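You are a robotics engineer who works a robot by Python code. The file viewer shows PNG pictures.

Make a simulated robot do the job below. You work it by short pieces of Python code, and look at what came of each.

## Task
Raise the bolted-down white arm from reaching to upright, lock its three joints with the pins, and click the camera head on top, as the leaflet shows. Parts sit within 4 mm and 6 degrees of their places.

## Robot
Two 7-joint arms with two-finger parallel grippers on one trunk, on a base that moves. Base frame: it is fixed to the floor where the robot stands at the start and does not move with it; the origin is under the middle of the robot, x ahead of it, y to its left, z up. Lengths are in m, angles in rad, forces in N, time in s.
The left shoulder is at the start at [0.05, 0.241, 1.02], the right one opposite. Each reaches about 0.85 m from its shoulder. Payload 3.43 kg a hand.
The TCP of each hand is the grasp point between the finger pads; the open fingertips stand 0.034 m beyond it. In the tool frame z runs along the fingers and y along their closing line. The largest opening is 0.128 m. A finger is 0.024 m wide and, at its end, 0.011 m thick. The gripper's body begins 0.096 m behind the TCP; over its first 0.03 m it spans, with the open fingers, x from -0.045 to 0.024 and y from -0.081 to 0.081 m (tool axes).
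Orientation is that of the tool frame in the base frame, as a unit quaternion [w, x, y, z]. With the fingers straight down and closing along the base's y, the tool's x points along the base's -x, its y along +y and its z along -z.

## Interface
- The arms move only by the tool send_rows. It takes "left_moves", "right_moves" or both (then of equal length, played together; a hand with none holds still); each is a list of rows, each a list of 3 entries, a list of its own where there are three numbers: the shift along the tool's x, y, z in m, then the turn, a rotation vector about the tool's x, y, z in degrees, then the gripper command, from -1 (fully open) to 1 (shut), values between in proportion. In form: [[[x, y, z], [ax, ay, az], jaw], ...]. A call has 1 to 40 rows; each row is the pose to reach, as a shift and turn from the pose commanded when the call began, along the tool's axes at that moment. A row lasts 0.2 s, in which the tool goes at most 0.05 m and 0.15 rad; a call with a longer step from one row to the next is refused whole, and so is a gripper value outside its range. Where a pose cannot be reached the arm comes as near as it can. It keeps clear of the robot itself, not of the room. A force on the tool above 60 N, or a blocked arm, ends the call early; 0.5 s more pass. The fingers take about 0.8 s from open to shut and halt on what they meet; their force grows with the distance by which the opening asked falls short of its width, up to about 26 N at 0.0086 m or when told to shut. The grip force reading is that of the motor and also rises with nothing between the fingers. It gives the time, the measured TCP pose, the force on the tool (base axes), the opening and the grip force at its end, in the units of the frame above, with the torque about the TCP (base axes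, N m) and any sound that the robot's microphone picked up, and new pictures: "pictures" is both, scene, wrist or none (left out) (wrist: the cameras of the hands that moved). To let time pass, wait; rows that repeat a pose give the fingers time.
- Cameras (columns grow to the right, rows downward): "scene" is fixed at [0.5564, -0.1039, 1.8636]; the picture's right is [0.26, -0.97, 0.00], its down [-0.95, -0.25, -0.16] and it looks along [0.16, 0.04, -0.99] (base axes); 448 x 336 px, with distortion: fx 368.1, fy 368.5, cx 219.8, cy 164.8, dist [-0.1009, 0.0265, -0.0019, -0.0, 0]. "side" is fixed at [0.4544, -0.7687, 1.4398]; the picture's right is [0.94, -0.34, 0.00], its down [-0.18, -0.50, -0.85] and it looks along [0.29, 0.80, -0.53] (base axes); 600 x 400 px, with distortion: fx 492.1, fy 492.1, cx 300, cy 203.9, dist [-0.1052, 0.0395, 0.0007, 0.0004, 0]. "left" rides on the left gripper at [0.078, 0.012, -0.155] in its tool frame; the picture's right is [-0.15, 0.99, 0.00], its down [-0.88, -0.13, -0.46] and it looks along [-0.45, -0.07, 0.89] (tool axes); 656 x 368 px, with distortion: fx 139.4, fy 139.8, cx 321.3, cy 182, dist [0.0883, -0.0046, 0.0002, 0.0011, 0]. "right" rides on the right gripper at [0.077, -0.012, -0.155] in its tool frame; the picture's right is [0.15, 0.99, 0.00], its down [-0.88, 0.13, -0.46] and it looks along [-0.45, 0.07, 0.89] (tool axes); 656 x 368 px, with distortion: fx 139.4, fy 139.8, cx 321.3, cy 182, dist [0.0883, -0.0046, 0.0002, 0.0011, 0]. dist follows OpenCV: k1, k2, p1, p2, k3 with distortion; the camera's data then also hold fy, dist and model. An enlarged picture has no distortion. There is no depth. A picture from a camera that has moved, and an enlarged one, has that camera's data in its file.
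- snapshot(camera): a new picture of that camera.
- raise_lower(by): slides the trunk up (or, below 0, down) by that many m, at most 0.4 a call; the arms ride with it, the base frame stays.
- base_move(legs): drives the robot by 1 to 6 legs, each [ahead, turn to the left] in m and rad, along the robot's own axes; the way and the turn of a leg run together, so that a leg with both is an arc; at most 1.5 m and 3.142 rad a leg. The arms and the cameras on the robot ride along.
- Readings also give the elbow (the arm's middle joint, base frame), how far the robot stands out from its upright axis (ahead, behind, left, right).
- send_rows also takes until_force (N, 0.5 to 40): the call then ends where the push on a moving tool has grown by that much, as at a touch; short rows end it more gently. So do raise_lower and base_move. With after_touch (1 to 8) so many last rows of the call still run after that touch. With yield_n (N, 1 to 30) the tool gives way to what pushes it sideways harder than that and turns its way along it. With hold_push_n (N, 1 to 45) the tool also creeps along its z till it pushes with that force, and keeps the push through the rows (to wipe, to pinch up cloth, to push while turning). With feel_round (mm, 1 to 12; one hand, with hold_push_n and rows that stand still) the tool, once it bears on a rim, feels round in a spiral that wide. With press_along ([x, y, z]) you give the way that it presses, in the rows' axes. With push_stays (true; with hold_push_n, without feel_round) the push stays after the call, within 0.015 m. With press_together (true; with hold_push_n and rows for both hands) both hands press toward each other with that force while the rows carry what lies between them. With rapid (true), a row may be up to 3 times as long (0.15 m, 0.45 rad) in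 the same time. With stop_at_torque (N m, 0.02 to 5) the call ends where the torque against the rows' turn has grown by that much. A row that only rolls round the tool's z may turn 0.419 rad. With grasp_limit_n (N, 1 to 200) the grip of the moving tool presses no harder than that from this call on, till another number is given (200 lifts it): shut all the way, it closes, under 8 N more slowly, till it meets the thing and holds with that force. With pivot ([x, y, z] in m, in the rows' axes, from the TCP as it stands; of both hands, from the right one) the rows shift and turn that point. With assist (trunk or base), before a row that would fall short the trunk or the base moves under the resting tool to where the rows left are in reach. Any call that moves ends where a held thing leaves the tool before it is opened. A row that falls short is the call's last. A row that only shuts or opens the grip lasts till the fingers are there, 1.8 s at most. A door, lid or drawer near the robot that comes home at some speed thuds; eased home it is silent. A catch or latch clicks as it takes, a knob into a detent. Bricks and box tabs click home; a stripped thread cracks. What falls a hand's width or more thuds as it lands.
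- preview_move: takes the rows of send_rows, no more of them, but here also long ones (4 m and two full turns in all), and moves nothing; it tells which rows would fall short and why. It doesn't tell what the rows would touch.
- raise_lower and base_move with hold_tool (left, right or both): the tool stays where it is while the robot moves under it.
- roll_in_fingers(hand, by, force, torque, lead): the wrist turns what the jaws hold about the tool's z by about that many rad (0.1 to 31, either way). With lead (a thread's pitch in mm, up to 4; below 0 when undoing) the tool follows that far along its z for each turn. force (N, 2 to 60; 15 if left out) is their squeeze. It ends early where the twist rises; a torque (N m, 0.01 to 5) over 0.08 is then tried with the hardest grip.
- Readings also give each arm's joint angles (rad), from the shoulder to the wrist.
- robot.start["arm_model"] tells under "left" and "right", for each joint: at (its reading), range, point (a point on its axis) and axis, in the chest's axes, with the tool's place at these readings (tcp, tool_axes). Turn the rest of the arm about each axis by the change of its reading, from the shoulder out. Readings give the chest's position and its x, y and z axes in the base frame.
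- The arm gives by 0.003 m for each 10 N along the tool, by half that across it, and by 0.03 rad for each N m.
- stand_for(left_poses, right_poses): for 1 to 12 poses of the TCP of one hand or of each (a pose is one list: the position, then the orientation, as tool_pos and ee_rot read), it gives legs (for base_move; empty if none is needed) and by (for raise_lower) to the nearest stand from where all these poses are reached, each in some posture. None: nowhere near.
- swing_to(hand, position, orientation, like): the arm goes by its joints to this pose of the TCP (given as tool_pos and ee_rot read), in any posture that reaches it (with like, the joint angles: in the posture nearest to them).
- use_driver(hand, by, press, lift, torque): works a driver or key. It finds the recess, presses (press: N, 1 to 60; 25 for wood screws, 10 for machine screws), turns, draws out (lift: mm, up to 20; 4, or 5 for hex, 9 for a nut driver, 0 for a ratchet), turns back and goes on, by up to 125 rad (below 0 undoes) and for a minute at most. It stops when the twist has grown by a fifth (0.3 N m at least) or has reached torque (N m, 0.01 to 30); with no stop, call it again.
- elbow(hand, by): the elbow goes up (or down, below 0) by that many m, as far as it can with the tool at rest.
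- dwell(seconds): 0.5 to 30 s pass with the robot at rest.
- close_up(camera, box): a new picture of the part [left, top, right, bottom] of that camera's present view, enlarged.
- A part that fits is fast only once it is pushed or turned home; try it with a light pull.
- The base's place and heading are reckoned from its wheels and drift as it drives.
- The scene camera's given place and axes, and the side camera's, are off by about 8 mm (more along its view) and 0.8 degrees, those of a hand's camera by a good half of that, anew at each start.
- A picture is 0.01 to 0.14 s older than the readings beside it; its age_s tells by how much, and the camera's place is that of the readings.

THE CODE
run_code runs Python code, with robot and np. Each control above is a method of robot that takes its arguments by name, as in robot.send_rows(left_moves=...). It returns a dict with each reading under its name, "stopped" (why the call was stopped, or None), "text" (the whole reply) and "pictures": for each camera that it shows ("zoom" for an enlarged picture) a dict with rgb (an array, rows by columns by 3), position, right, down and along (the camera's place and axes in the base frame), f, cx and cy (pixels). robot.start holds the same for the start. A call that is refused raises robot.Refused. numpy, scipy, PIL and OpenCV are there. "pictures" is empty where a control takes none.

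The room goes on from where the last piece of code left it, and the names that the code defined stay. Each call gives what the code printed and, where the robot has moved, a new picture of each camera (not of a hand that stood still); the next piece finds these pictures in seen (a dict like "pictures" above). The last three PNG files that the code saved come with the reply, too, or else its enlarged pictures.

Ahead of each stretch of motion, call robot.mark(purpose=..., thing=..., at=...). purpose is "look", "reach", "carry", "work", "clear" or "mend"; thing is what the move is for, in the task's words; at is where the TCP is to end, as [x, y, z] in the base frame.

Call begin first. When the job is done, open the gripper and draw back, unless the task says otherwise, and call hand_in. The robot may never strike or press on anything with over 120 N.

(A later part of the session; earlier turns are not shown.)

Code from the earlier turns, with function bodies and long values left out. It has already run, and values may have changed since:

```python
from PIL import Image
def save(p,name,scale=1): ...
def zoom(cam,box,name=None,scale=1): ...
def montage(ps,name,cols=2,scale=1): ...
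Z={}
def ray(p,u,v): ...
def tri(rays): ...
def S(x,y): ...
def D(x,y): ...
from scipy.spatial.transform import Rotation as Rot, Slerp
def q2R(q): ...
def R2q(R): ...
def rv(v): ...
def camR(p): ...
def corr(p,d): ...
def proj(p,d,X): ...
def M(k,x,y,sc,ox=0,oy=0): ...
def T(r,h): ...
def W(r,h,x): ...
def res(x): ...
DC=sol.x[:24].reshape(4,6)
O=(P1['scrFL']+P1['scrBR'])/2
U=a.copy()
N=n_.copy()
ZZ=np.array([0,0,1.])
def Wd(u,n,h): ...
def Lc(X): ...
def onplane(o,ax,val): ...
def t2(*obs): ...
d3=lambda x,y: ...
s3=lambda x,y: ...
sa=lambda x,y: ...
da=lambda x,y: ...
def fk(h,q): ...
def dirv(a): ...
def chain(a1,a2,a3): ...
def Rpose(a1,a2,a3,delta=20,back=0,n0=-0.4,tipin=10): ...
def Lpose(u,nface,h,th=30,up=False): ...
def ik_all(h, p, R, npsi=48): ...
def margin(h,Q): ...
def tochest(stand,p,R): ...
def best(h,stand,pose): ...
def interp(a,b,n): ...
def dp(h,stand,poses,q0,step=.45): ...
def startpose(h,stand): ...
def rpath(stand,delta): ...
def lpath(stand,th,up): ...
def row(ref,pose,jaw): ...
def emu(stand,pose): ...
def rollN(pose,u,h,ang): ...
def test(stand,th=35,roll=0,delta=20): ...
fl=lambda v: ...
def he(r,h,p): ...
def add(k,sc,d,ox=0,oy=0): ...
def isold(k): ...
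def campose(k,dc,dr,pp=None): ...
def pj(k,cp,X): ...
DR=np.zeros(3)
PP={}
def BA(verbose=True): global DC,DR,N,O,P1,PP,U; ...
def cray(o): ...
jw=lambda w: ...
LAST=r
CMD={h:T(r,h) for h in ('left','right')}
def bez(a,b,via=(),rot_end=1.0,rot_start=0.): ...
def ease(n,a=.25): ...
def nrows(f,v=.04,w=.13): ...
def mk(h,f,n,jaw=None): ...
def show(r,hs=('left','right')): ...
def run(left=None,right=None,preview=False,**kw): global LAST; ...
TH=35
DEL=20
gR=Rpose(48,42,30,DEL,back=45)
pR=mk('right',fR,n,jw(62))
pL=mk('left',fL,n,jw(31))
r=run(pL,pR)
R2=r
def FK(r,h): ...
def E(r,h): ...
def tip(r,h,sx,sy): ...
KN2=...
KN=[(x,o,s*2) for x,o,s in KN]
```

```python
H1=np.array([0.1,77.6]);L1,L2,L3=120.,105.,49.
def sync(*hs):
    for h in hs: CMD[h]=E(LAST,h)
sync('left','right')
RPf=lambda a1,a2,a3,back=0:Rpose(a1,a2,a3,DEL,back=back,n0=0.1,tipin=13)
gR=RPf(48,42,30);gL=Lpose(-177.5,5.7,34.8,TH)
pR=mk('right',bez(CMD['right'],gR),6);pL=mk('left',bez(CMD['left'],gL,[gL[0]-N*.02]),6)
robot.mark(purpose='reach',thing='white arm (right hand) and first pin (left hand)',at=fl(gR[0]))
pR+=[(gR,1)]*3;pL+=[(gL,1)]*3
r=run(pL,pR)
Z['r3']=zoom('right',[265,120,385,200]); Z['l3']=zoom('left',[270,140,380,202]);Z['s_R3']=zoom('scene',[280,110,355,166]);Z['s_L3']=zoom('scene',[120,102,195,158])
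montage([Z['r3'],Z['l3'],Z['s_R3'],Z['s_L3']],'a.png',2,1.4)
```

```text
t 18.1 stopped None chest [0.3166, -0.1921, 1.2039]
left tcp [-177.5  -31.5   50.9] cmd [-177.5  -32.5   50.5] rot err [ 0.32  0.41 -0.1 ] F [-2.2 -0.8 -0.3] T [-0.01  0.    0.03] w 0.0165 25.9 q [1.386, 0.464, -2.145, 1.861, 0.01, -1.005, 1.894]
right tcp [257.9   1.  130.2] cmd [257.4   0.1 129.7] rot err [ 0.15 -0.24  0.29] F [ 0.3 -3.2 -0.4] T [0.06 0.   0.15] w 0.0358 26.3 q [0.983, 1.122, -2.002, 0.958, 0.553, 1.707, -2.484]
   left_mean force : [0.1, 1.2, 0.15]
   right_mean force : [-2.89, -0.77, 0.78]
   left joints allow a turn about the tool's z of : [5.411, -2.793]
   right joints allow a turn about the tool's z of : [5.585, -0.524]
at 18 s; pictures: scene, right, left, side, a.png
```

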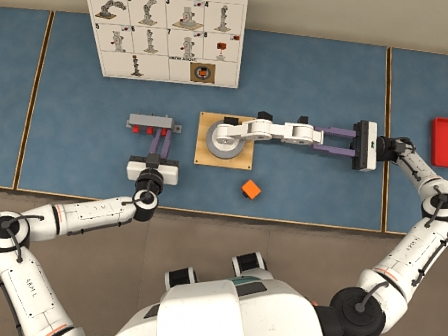

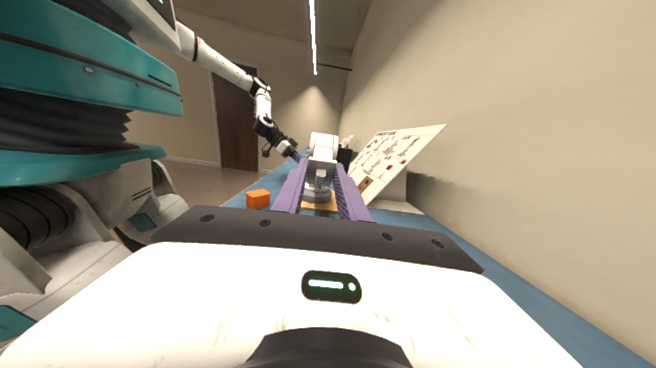

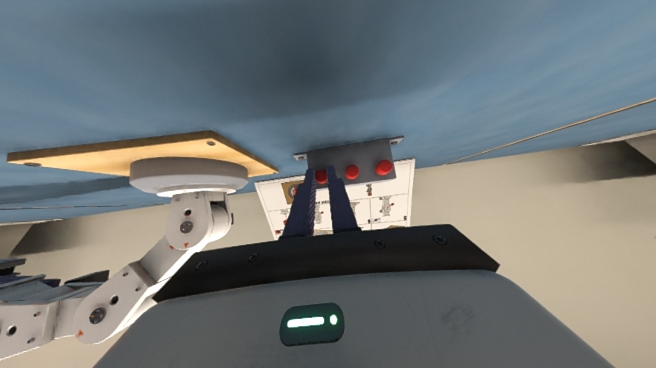

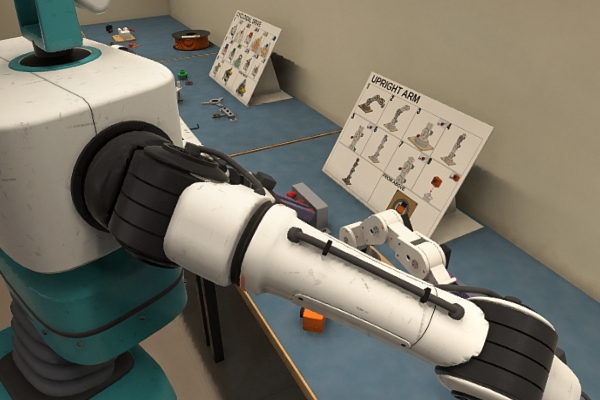

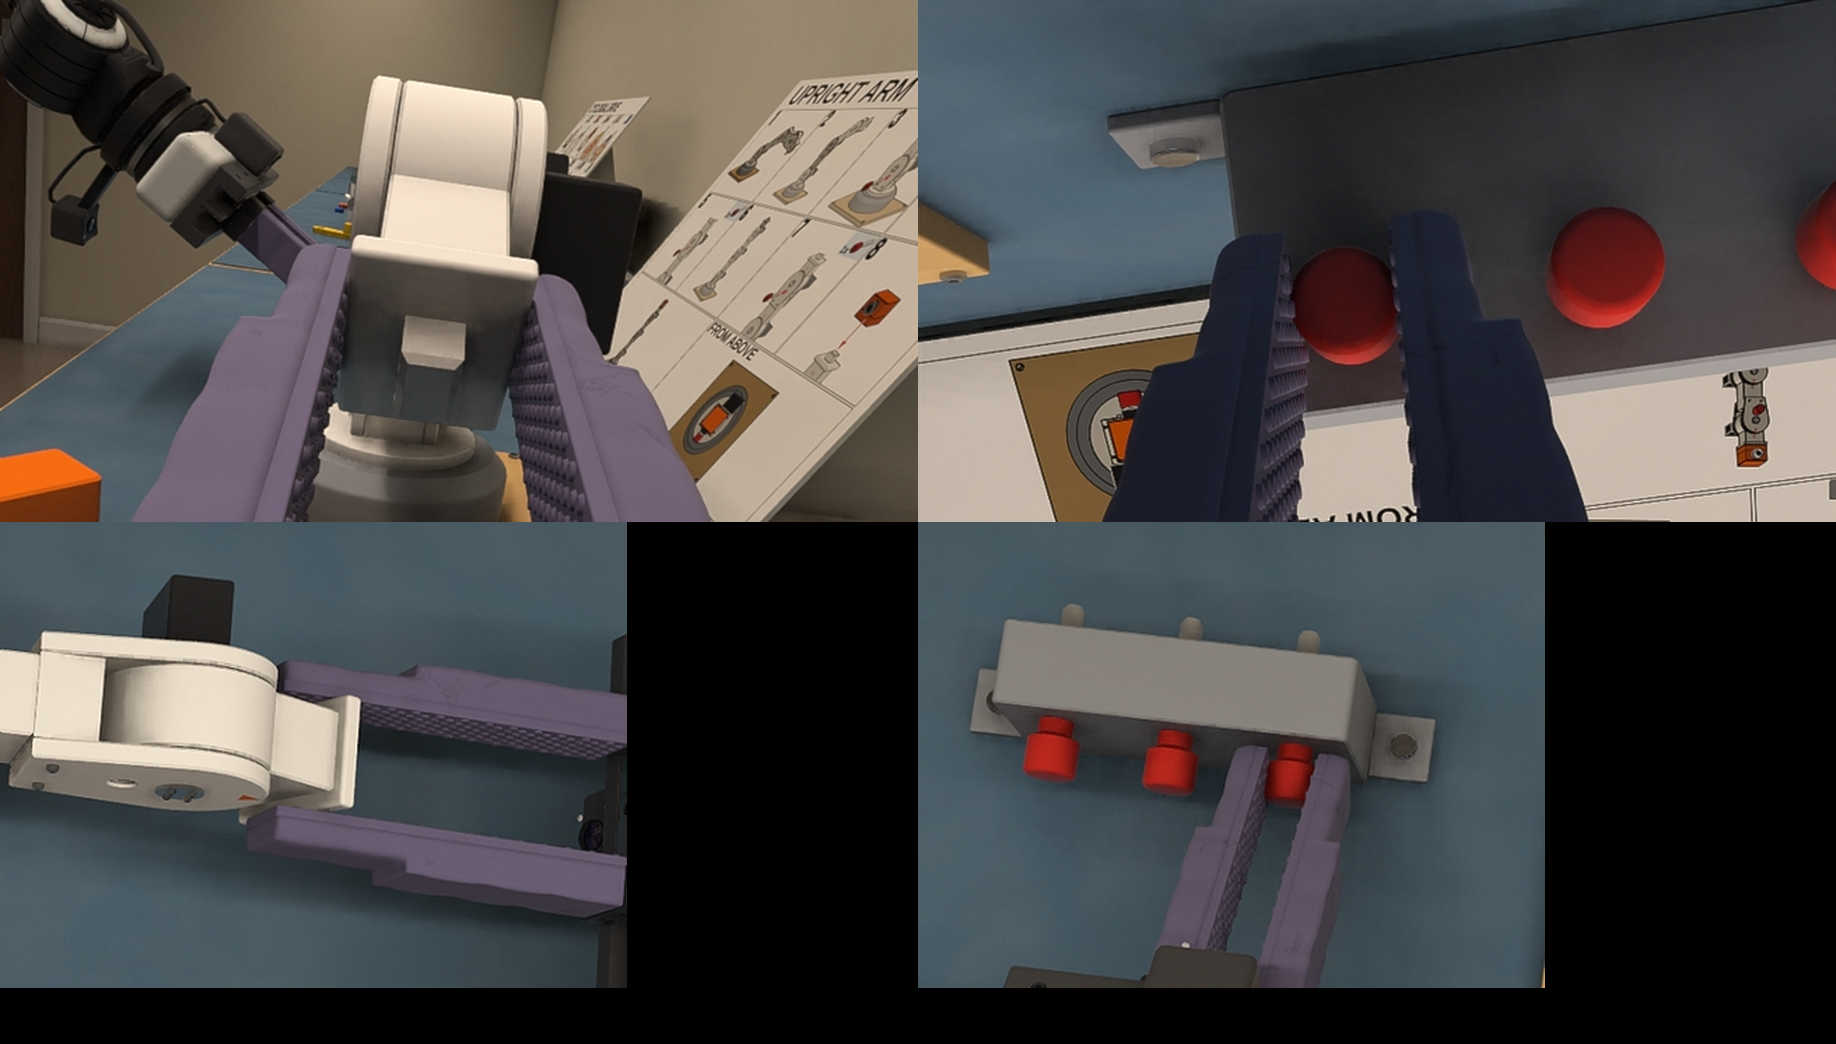

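```python
R3=r;G1=E(R3,'left')
run(right=[(RPf(x,42,30),1) for x in np.linspace(42,0,8)]+[(RPf(0,x,30),1) for x in np.linspace(36,0,7)]+[(RPf(0,0,x),1) for x in np.linspace(24,0,5)]+[(RPf(0,0,0,30),1)],preview=True)
sh=lambda pose,u=0,n=0,h=0:(pose[0]+(U*u+N*n+ZZ*h)/1000,pose[1])
robot.mark(purpose='work',thing='white arm: shoulder joint, and first pin out of the rack',at=fl(RPf(0,42,30)[0]))
pR=mk('right',lambda s:RPf(48-12*s,42,30),10);pL=mk('left',bez(CMD['left'],sh(CMD['left'],n=-50)),10)
r=run(pL,pR,until_force=20)
Z['r4']=zoom('right',[265,120,385,200]); Z['l4']=zoom('left',[60,140,380,330]);Z['s_R4']=zoom('scene',[200,90,355,186]);Z['s_L4']=zoom('scene',[120,112,195,168])
montage([Z['r4'],Z['l4'],Z['s_R4'],Z['s_L4']],'a.png',2,1.4)
```

```text
every row is in reach
t 21.0 stopped None chest [0.3173, -0.1921, 1.2043]
left tcp [-176.6  -82.7   50.2] cmd [-177.5  -82.5   50.5] rot err [ 0.21  0.37 -0.25] F [ 0.2 -1.   0.8] T [-0.03 -0.03  0.02] w 0.0165 25.9 q [1.349, 0.541, -2.175, 2.023, -0.079, -1.121, 1.911]
right tcp [245.7   0.2 180. ] cmd [240.9   0.1 182.1] rot err [ 0.14 -0.77  0.28] F [ 6.1 -5.2 -2.6] T [ 0.04 -0.26  0.02] w 0.0359 25.5 q [1.262, 1.382, -1.983, 1.335, 0.253, 1.353, -2.288]
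   left joints allow a turn about the tool's z of : [5.236, -2.793]
   right joints allow a turn about the tool's z of : [5.411, -0.698]
at 21 s; pictures: scene, right, left, side, a.png
```

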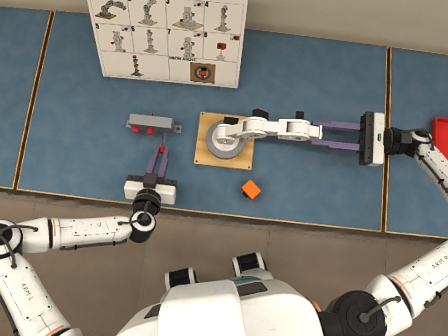

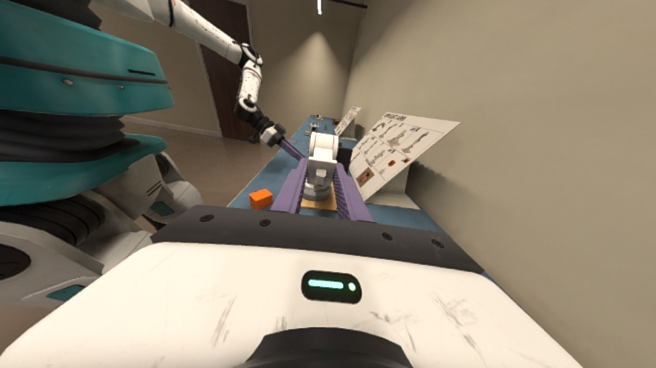

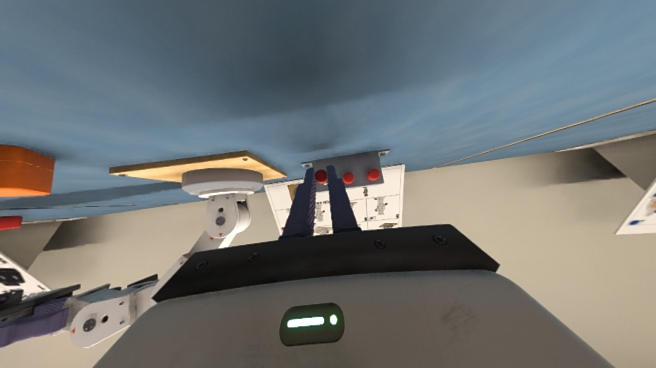

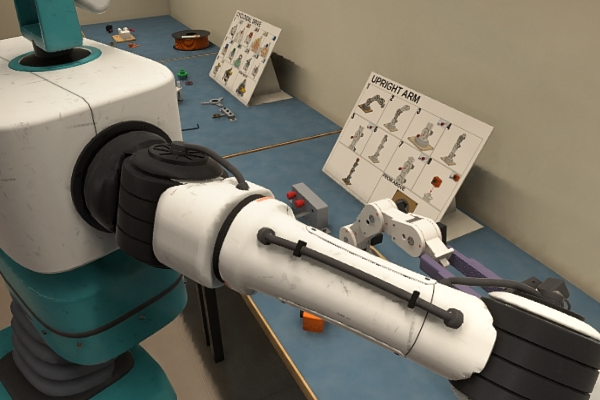

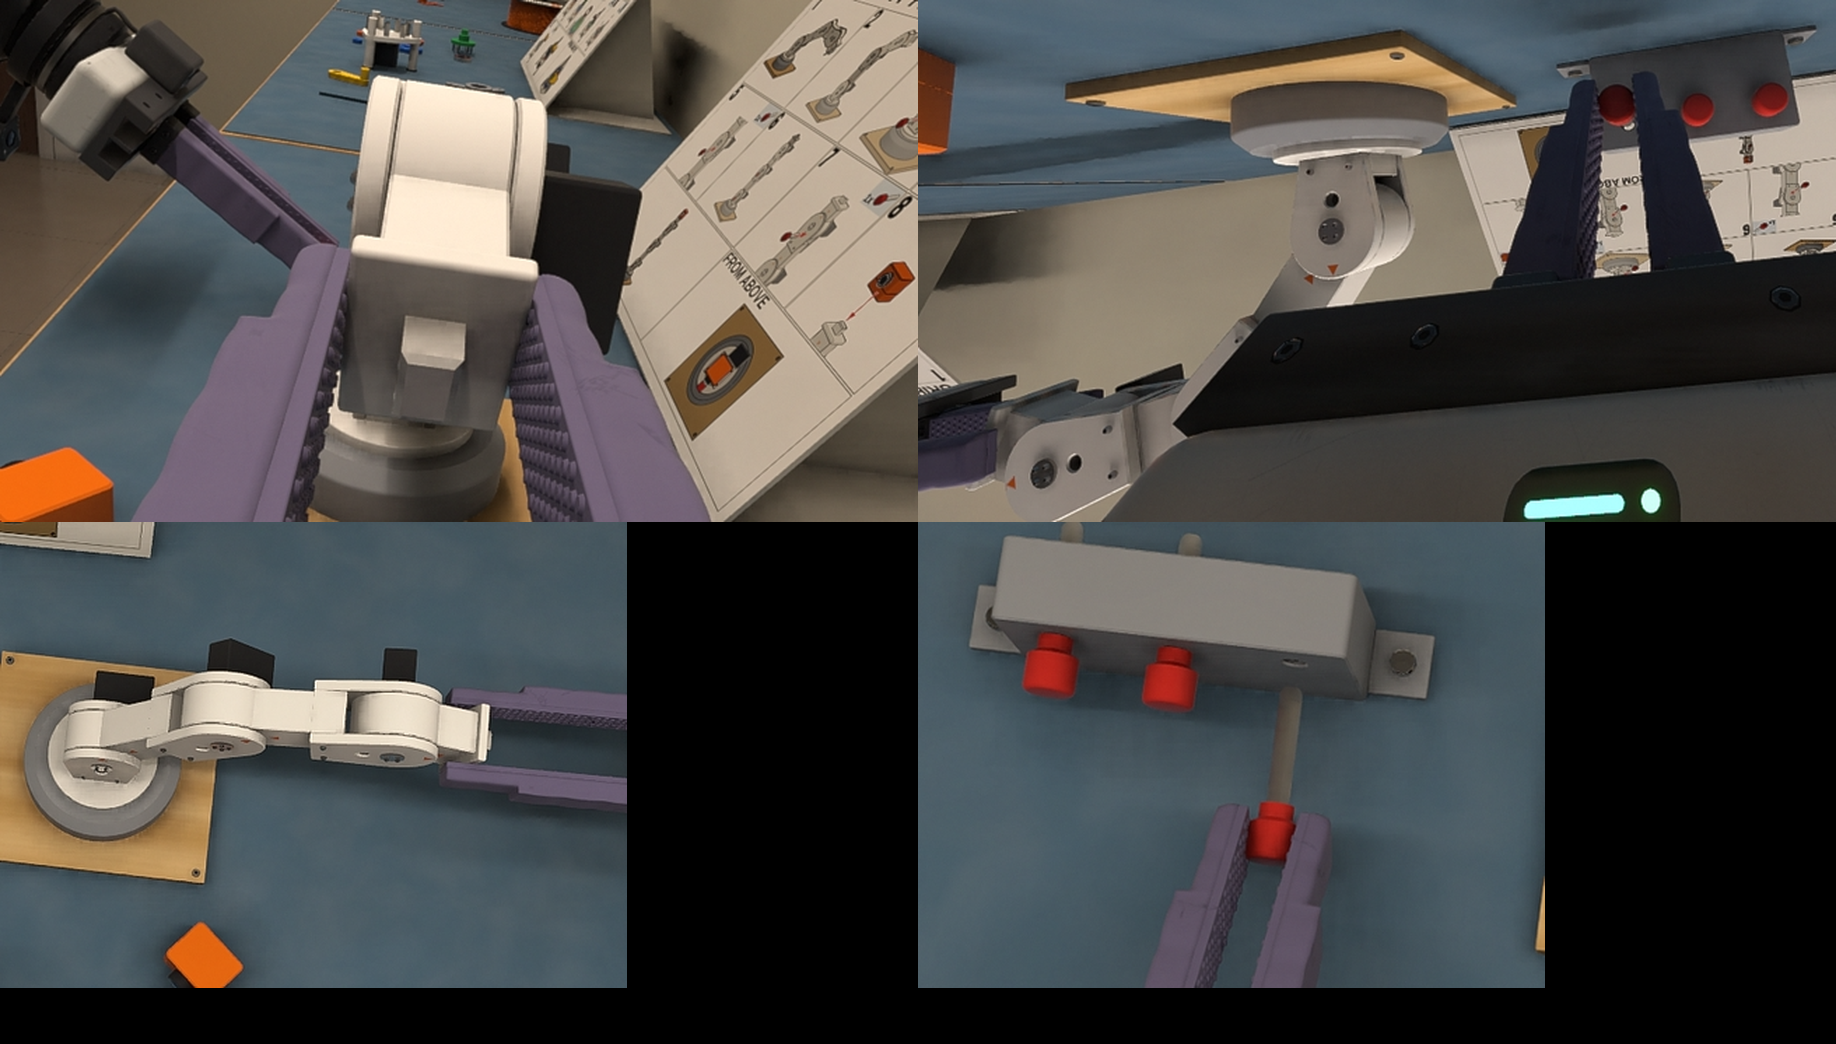

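```python
RPf=lambda a1,a2,a3,back=0,n0=-0.5:Rpose(a1,a2,a3,DEL,back=back,n0=n0,tipin=13)
gL=Lpose(0,-70,59.6,TH)
fL=bez(CMD['left'],gL,[Lpose(-130,-73,62,TH)[0]]);fR=lambda s:RPf(36-36*s,42,30,n0=.1-.6*min(1,4*s))
robot.mark(purpose='work',thing='white arm: shoulder joint upright, first pin to its hole',at=fl(RPf(0,42,30)[0]))
r=run(mk('left',fL,14),mk('right',fR,14));R5=r
Z['l5']=zoom('left',[270,160,380,222]);Z['l5b']=zoom('left',[230,130,420,240]);Z['d_5']=zoom('side',[290,210,390,276]);Z['s_5']=zoom('scene',[185,120,260,176])
montage([Z['l5'],Z['l5b'],Z['d_5'],Z['s_5']],'a.png',2,1.4)
```

```text
t 24.2 stopped None chest [0.3172, -0.1921, 1.204]
left tcp [   1.3 -108.1   73.7] cmd [   0.  -108.2   75.3] rot err [ 0.22  0.42 -0.1 ] F [-0.5 -0.2 -0.5] T [-0.02 -0.01  0.02] w 0.0165 26.3 q [1.22, 0.031, -2.028, 1.943, 0.11, -1.543, 1.878]
right tcp [137.4  -0.2 304.7] cmd [133.5  -0.5 303.7] rot err [ 0.   -0.83  0.24] F [ 5.9 -3.2 -0.4] T [-0.03 -0.33 -0.15] w 0.0359 26.0 q [1.854, 1.395, -1.766, 1.854, -0.808, 1.035, -0.955]
   left joints allow a turn about the tool's z of : [1.571, -2.094]
   right joints allow a turn about the tool's z of : [4.014, -2.094]
at 24 s; pictures: scene, right, left, side, a.png
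```

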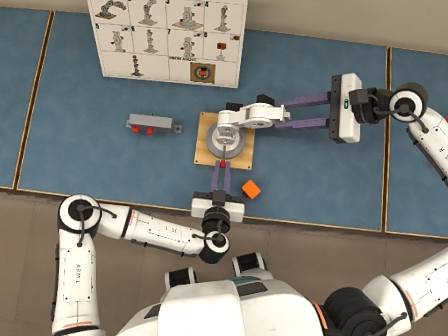

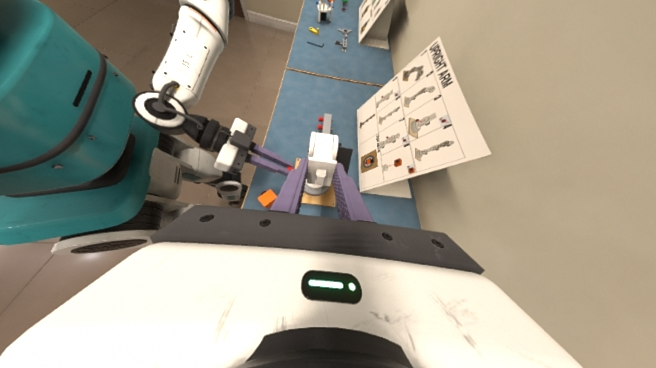

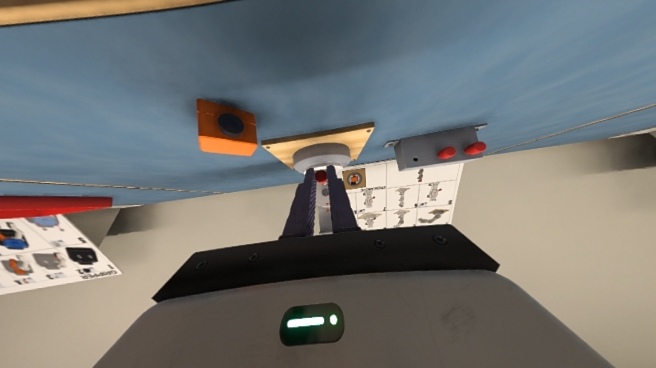

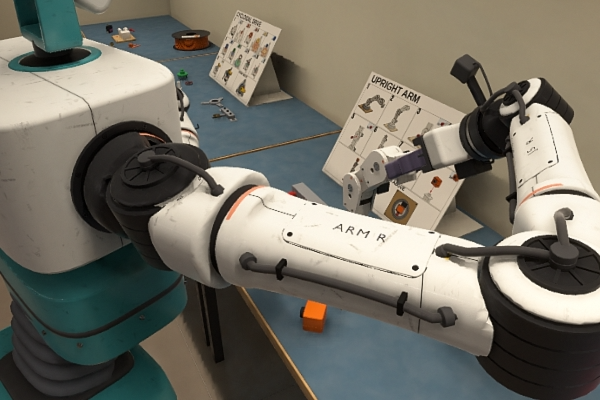

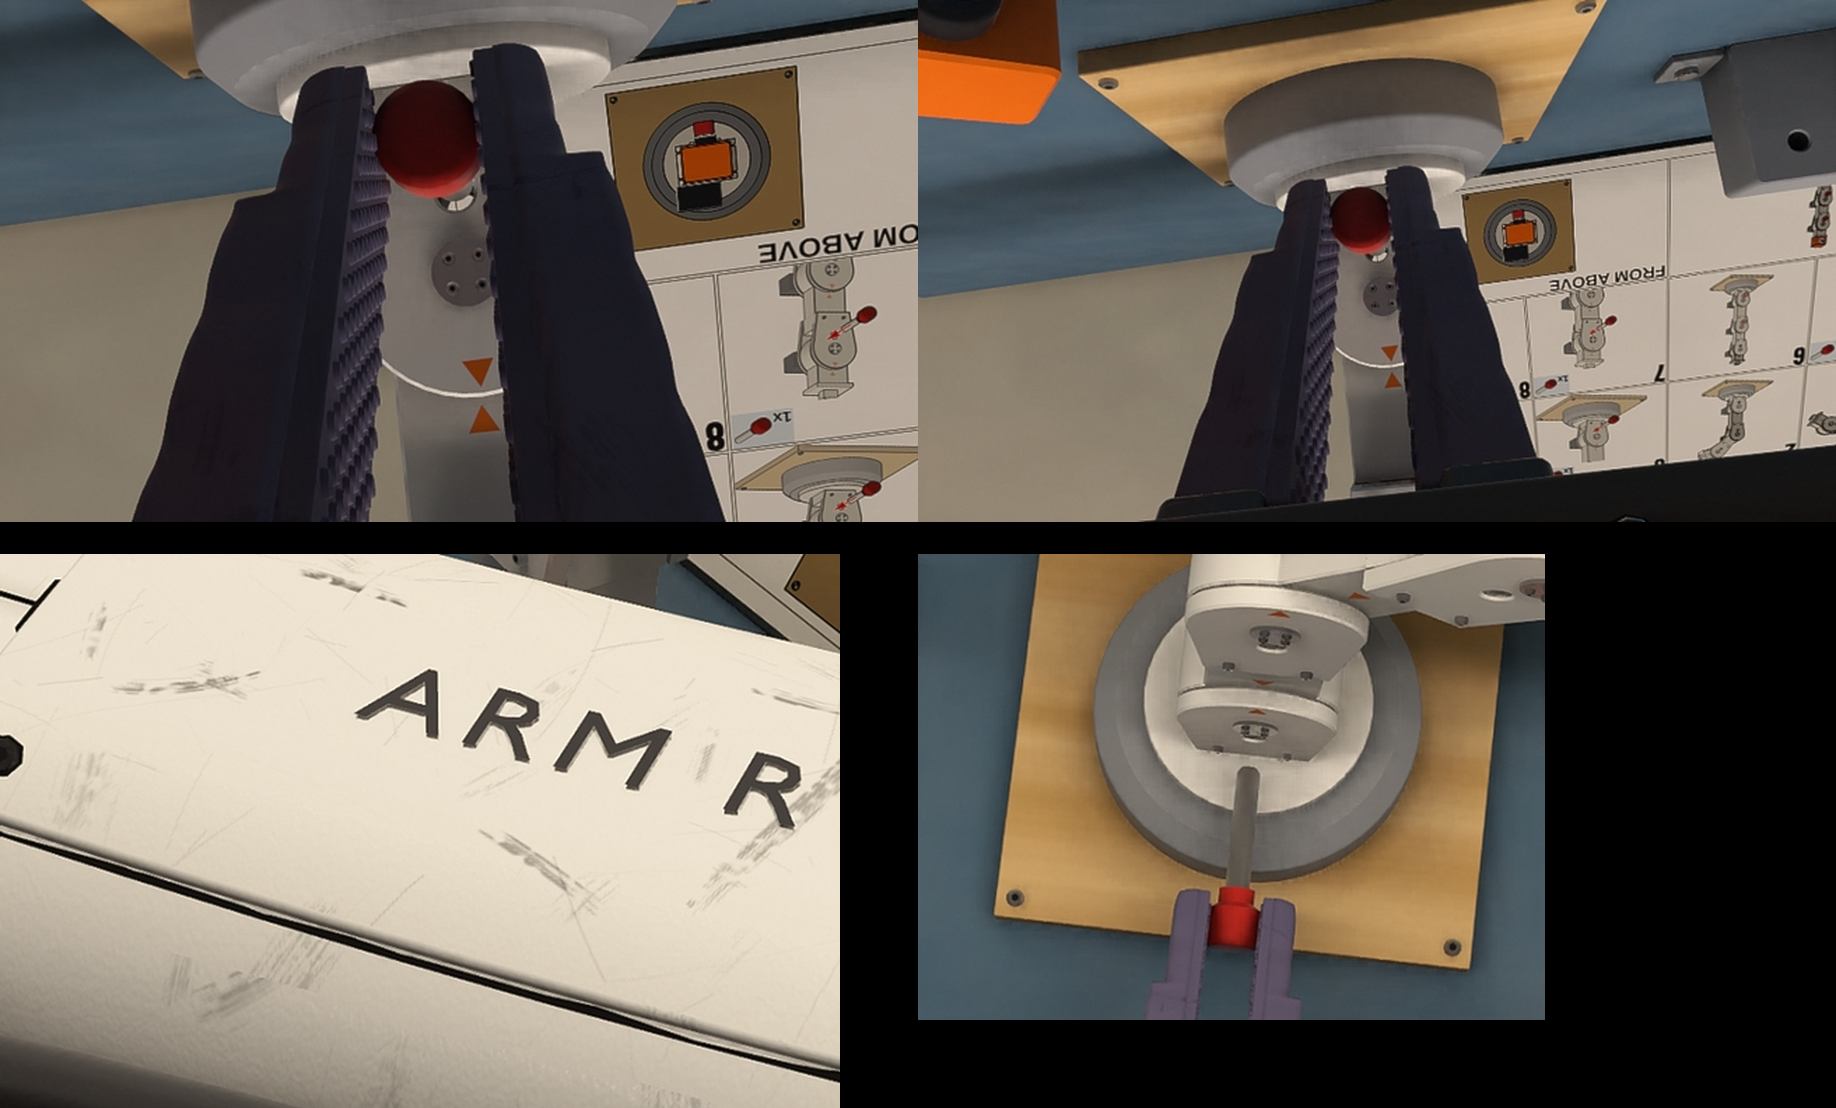

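```python
import cv2
from PIL import ImageDraw
def rect(k,n,u0,u1,h0,h1,s=14,marks=(),circ=()):
    us=np.arange(u0,u1,1/s);hs=np.arange(h1,h0,-1/s);uu,hh=np.meshgrid(us,hs)
    X=O+(uu.reshape(-1,1)*U+n*N+hh.reshape(-1,1)*ZZ)/1000
    px=pj(k,campose(k,DC,DR,PP),X).astype(np.float32).reshape(*uu.shape,2)
    a=cv2.remap(Z[k]['rgb'],px[...,0],px[...,1],cv2.INTER_CUBIC)
    a=(255*(a/255.)**.7).astype(np.uint8)
    im=Image.fromarray(a);d=ImageDraw.Draw(im)
    for u,h in marks:
        x,y=(u-u0)*s,(h1-h)*s;d.line([x-7,y,x+7,y],fill=(0,255,0));d.line([x,y-7,x,y+7],fill=(0,255,0))
    for u,h,rr in circ:
        x,y=(u-u0)*s,(h1-h)*s;d.ellipse([x-rr*s,y-rr*s,x+rr*s,y+rr*s],outline=(0,255,255))
    return im
def oranges(k,minA=15):
    a=Z[k]['rgb'].astype(float);hsv=cv2.cvtColor(Z[k]['rgb'],cv2.COLOR_RGB2HSV)
    m=((hsv[...,0]>=5)&(hsv[...,0]<=15)&(hsv[...,1]>140)).astype(np.uint8)
    n,l,s,c=cv2.connectedComponentsWithStats(m)
    return [((k,*c[i]),s[i,4]) for i in range(1,n) if minA<s[i,4]<900]
for o,A in oranges('l5'): print(np.round(o[1:],1),A,onplane(o,1,-20),onplane(o,1,-13))
print('hub2',onplane(M('s_5',1275,638,1.4,918,554),2,197.6),'hub1',onplane(M('s_5',1256,731,1.4,918,554),2,77.6))
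print('tip',onplane(M('s_5',1248,767,1.4,918,554),2,58.5),'neck',onplane(M('s_5',1238,888,1.4,918,554),2,58.5))
def pinpts(r,G,u0):
    t,R=E(r,'left');return [Lc(t+R@G[1].T@(Wd(u0,n,34.8)-G[0])) for n in (-14.1,47.7)]
pp=pinpts(R5,G1,-177.5);print(pp)
montage([rect('l5',-20,-22,22,35,120,10,[(0,59.6),(0,77.6),(0,98.4)],[(0,59.6,4.5),(0,77.6,8)]),rect('l5',pp[0][1],-22,22,35,120,10,[(pp[0][0],pp[0][2])],[(pp[0][0],pp[0][2],9)]),rect('l5',pp[1][1]-2,-22,22,35,120,10,[],[(pp[1][0],pp[1][2],4)]),rect('l3',-14.1,-199.5,-155.5,10,95,10,[(-177.5,34.8)],[(-177.5,34.8,9)])],'a.png',4)
```

```text
[341.6 263. ] 208 [  0.9 -20.   97. ] [  1.3 -13.   97.2]
[345.2 301.6] 211 [  1.4 -20.  108.6] [  1.7 -13.  109.1]
hub2 [  3.4 -21.3 197.6] hub1 [  0.6 -21.5  77.6]
tip [ -0.8 -29.7  58.5] neck [  0.4 -71.3  58.5]
[array([  0.6, -90.5,  57.8]), array([  0.7, -28.7,  57.7])]
at 24 s; pictures: a.png
```

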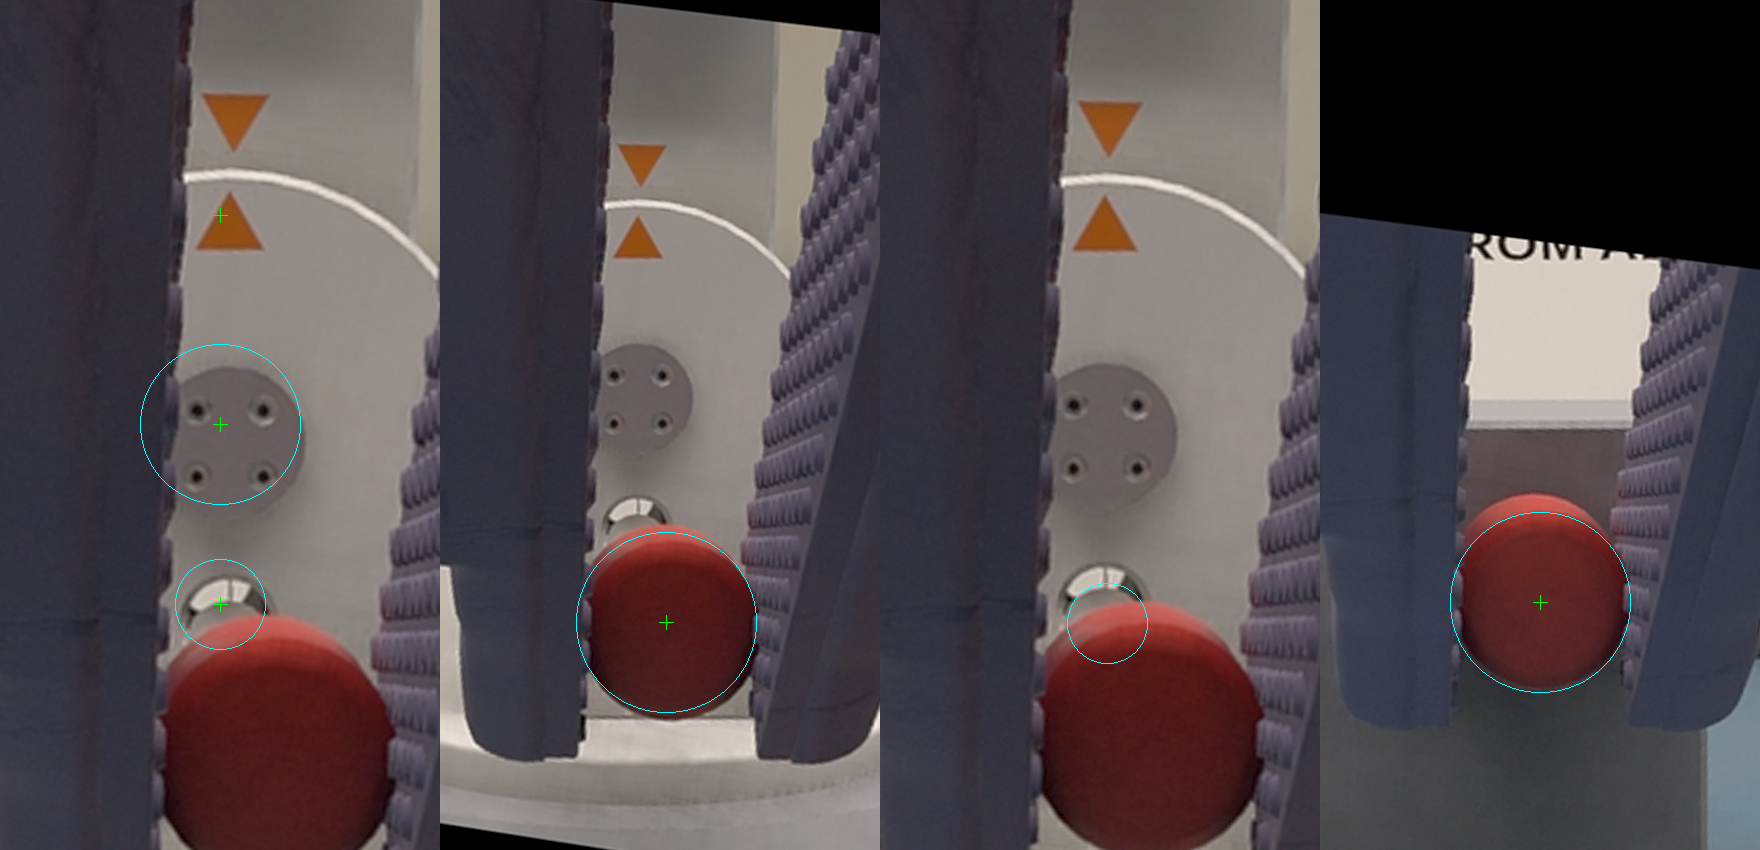

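```python
def rtop(k,h,u0,u1,n0,n1,s=10,ul=(0,),nl=()):
    us=np.arange(u0,u1,1/s);ns=np.arange(n1,n0,-1/s);uu,nn=np.meshgrid(us,ns)
    X=O+(uu.reshape(-1,1)*U+nn.reshape(-1,1)*N+h*ZZ)/1000
    px=pj(k,campose(k,DC,DR,PP),X).astype(np.float32).reshape(*uu.shape,2)
    a=cv2.remap(Z[k]['rgb'],px[...,0],px[...,1],cv2.INTER_CUBIC);im=Image.fromarray(a);d=ImageDraw.Draw(im)
    for u in ul: d.line([(u-u0)*s,0,(u-u0)*s,im.height],fill=(0,255,0))
    for n in nl: d.line([0,(n1-n)*s,im.width,(n1-n)*s],fill=(0,255,0))
    return im
montage([rtop('s_5',58.5,-30,30,-100,0,10,(-4,4),(-20,)),rtop('s_L4',34.8,-237,-157,-70,30,10,(-181.5,-173.5,-223.5,-215.5),(5.7,))],'a.png',2)
```

```text
at 24 s; pictures: a.png
```

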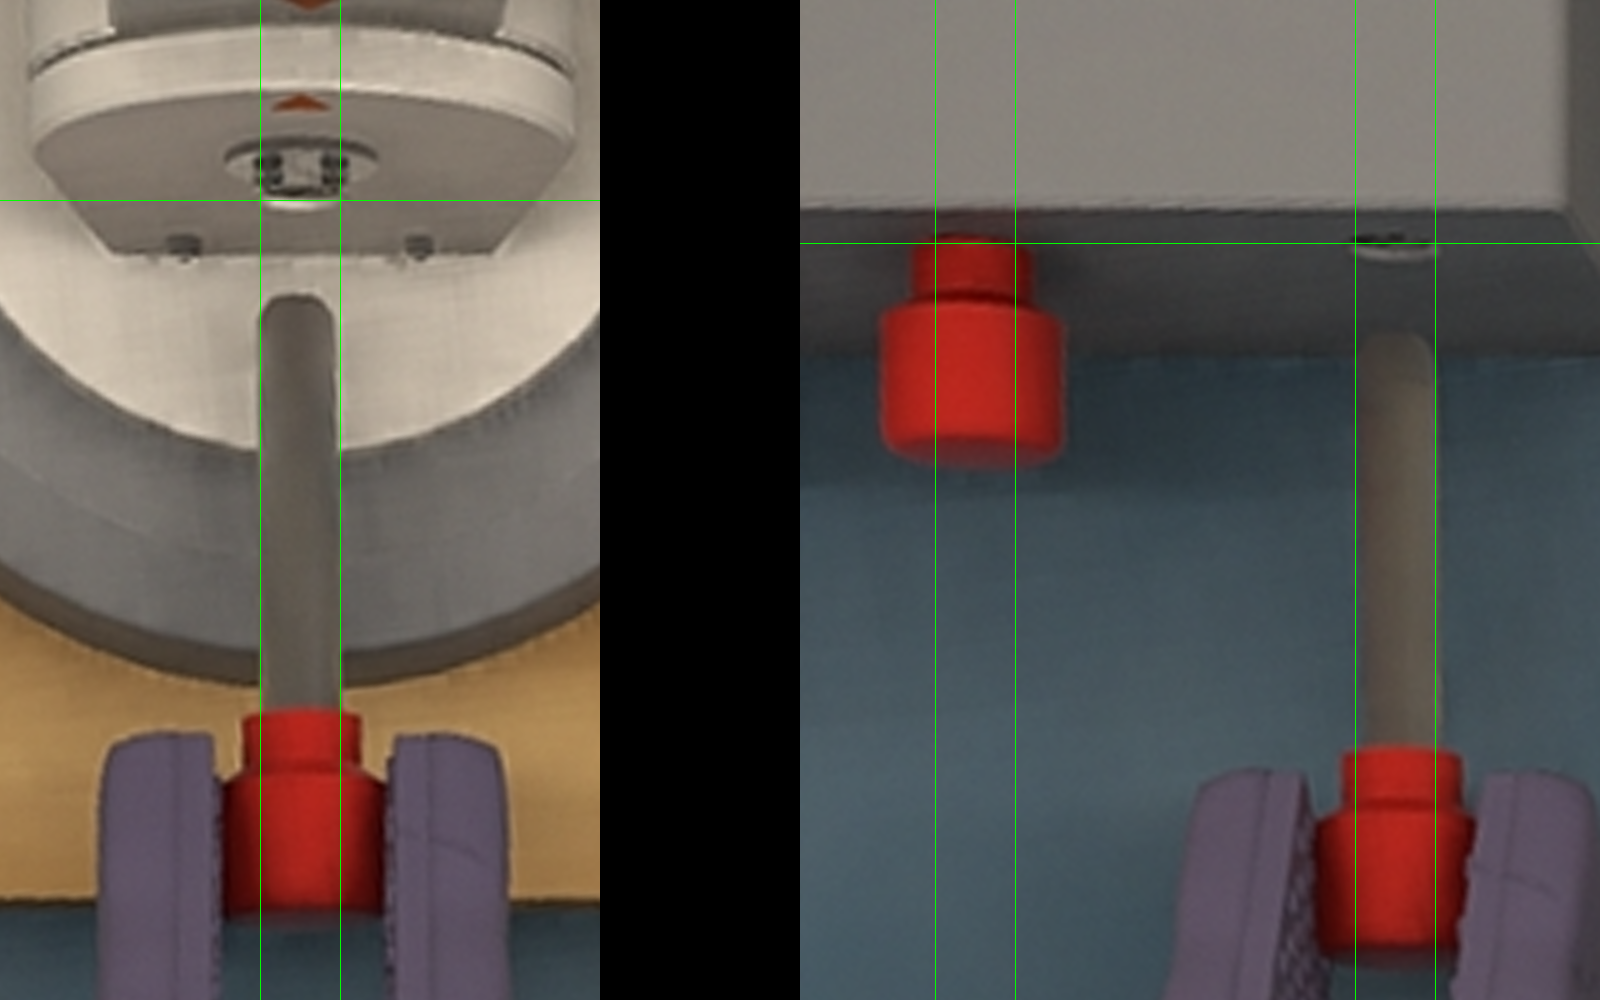

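```python
robot.mark(purpose='work',thing='first pin into the shoulder joint',at=fl(sh(CMD['left'],0.4,51,1.4)[0]))
ns=[1,2.5,4.5,6.5,8.5,10.5,12.5,14.5,16.5,18.5,21,24,28,32,36,39,42,44,46,48,49.5,51,52]
pL=[(sh(CMD['left'],0.4*min(1,(i+1)/2),n,1.4*min(1,(i+1)/2)),1) for i,n in enumerate(ns)]
pR=[(RPf(-1.4*min(1,(i+1)/3),42,30),1) for i in range(len(ns))]
r=run(pL,pR,until_force=12)
Z['l6']=zoom('left',[270,160,380,222]);Z['s_6']=zoom('scene',[185,110,260,166])
montage([rtop('s_6',59.6,-30,30,-60,25,10,(-4,4),(-20,)),rect('l6',-20,-30,30,35,120,10,[(0,59.6),(0,77.6),(0,98.4)])],'a.png',2)
```

```text
t 29.2 stopped None chest [0.3157, -0.1922, 1.2041]
left tcp [ -0.3 -56.7  73.3] cmd [  0.4 -56.2  76.7] rot err [ 0.22  0.47 -0.2 ] F [-3.  -1.6 -0.8] T [-0.08  0.03  0.09] w 0.0165 25.6 q [1.25, 0.019, -1.974, 1.789, 0.164, -1.398, 1.815]
right tcp [129.5  -0.4 307.1] cmd [127.9  -0.5 306.9] rot err [-0.1  -0.33  0.17] F [ 4.1 -3.4  0.4] T [ 0.01 -0.15  0.02] w 0.0359 26.1 q [1.866, 1.374, -1.759, 1.855, -0.829, 1.042, -0.916]
   left joints allow a turn about the tool's z of : [1.571, -2.094]
   right joints allow a turn about the tool's z of : [4.014, -2.094]
at 29 s; pictures: scene, right, left, side, a.png
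```

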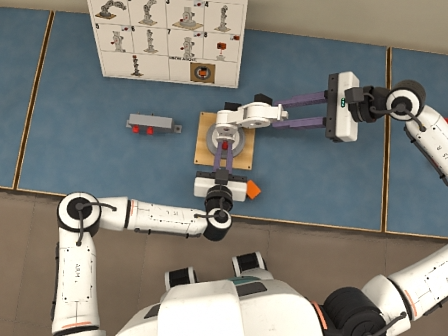

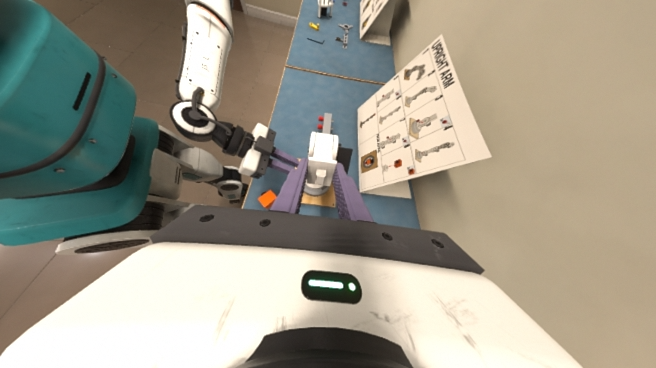

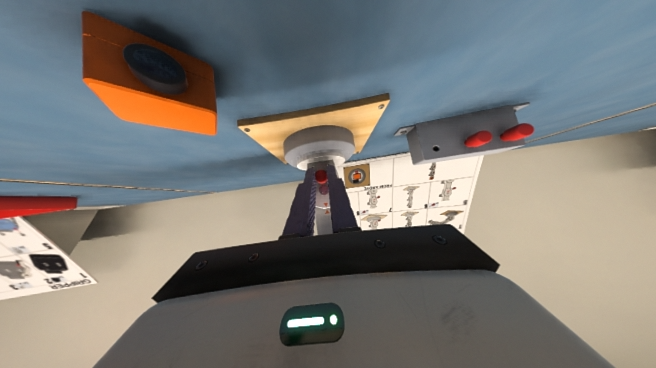

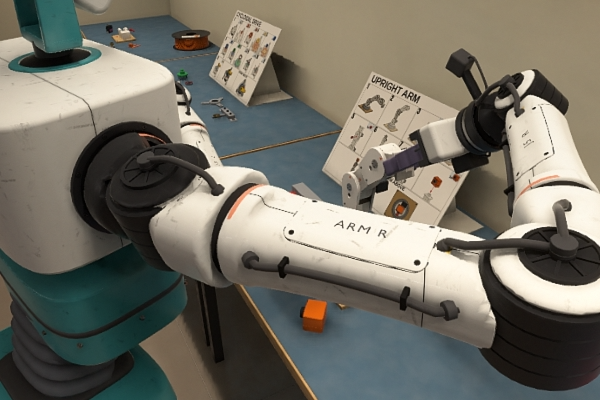

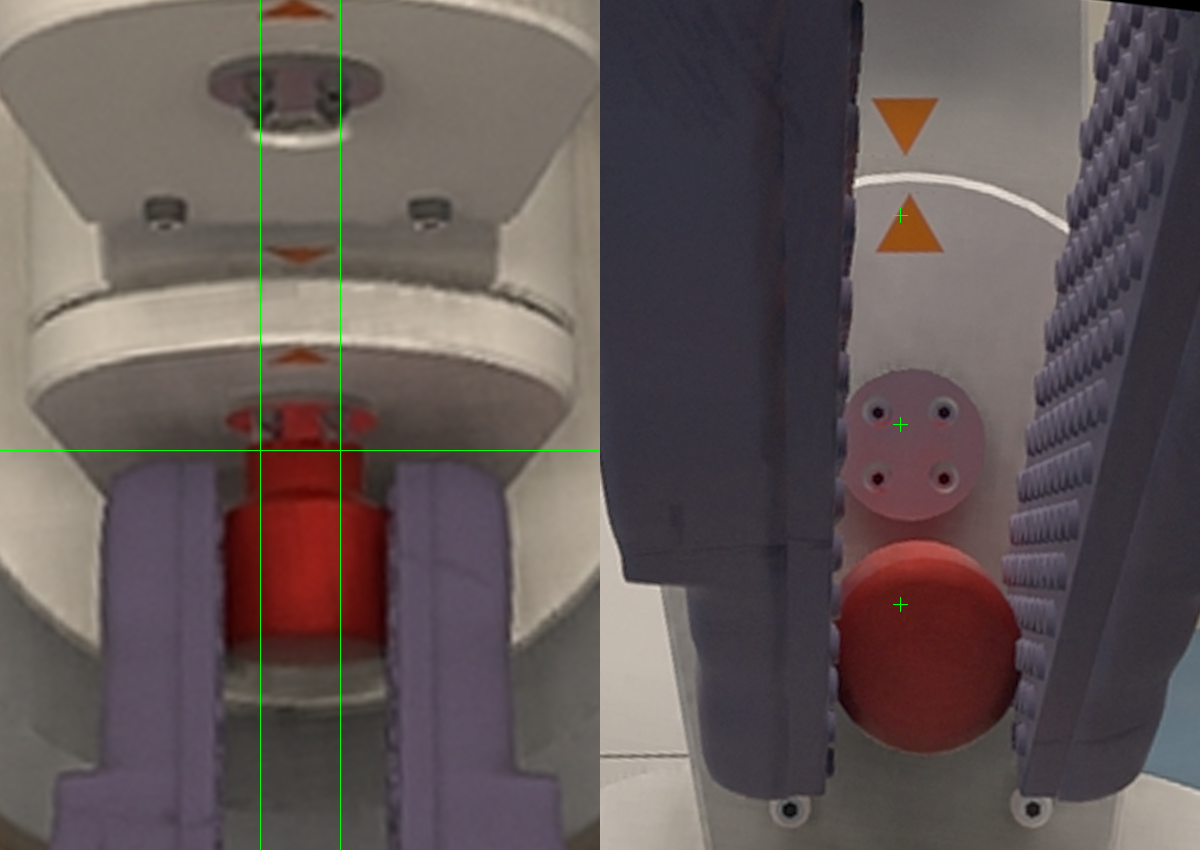

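```python
R6=r;print(pinpts(R6,G1,-177.5))
pL=[(sh(CMD['left'],-.3,n,0),1) for n in (.7,1.4,2.1,2.8,3.4,3.4,3.4)]
r=run(pL,None,until_force=10);print(pinpts(r,G1,-177.5));print(r['text'])
Z['l6']=zoom('left',[270,160,380,222]);Z['s_6']=zoom('scene',[185,110,260,166])
montage([rtop('s_6',59.6,-30,30,-60,25,10,(-4,4),(-20,)),rect('l6',-20,-30,30,35,120,10,[(0,59.6),(0,77.6),(0,98.4)])],'a.png',2)
```

```text
[array([ -0.1, -39.1,  58.9]), array([-0.1, 22.7, 58.8])]
t 30.8 stopped None chest [0.3154, -0.1922, 1.204]
left tcp [ -0.4 -56.7  73.4] cmd [  0.1 -52.8  76.7] rot err [-0.04  0.44 -0.1 ] F [-2.6 -5.7 -1.7] T [-0.05  0.05  0.03] w 0.0165 26.5 q [1.25, 0.021, -1.972, 1.789, 0.168, -1.395, 1.812]
right tcp [129.3  -0.4 307.2] cmd [127.9  -0.5 306.9] rot err [-0.05 -0.16  0.24] F [ 3.6 -2.9  0.9] T [-0.03 -0.17  0.  ] w 0.0359 25.3 q [1.864, 1.372, -1.759, 1.854, -0.827, 1.04, -0.916]
   left_mean force : [-6.96, 1.32, -0.27]
   right_mean force : [-1.09, -4.08, 0.92]
   left joints allow a turn about the tool's z of : [1.571, -2.094]
[array([ -0.3, -39.2,  58.6]), array([-0.4, 22.6, 58.3])]
t: 30.8
left_tool_pos: [0.7657, -0.0793, 0.8642]
left_ee_rot: [0.46, -0.061, 0.885, 0.036]
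left_force: [-6.0, 1.8, -1.7]
left_mean force: [-6.96, 1.32, -0.27]
left_torque: [0.04, 0.06, 0.03]
left_width: 0.0165
left_finger_force: 26.5
left_joint angles: [1.25, 0.021, -1.972, 1.789, 0.168, -1.395, 1.812]
left_elbow: [0.5144, 0.1704, 1.0988]
right_tool_pos: [0.8399, -0.1996, 1.098]
right_ee_rot: [-0.323, 0.591, 0.685, 0.278]
right_force: [-2.4, -4.0, 0.9]
right_mean force: [-1.09, -4.08, 0.92]
right_torque: [-0.17, 0.01, 0.0]
right_width: 0.0359
right_finger_force: 25.3
right_joint angles: [1.864, 1.372, -1.759, 1.854, -0.827, 1.04, -0.916]
right_elbow: [0.6797, -0.6114, 1.2267]
left joints allow a turn about the tool's z of: [1.571, -2.094]
trunk travel left (down, up): [-0.376, 0.025]
robot x, y, heading: [0.3171, -0.1906, 0.476]
stands out: [0.503, 0.28, 0.3, 0.602]
chest position: [0.3154, -0.1922, 1.204]
chest axes: [[0.8875, 0.4609, 0.0009], [-0.4609, 0.8875, -0.0001], [-0.0009, -0.0003, 1.0]]
at 31 s; pictures: scene, side, a.png
```

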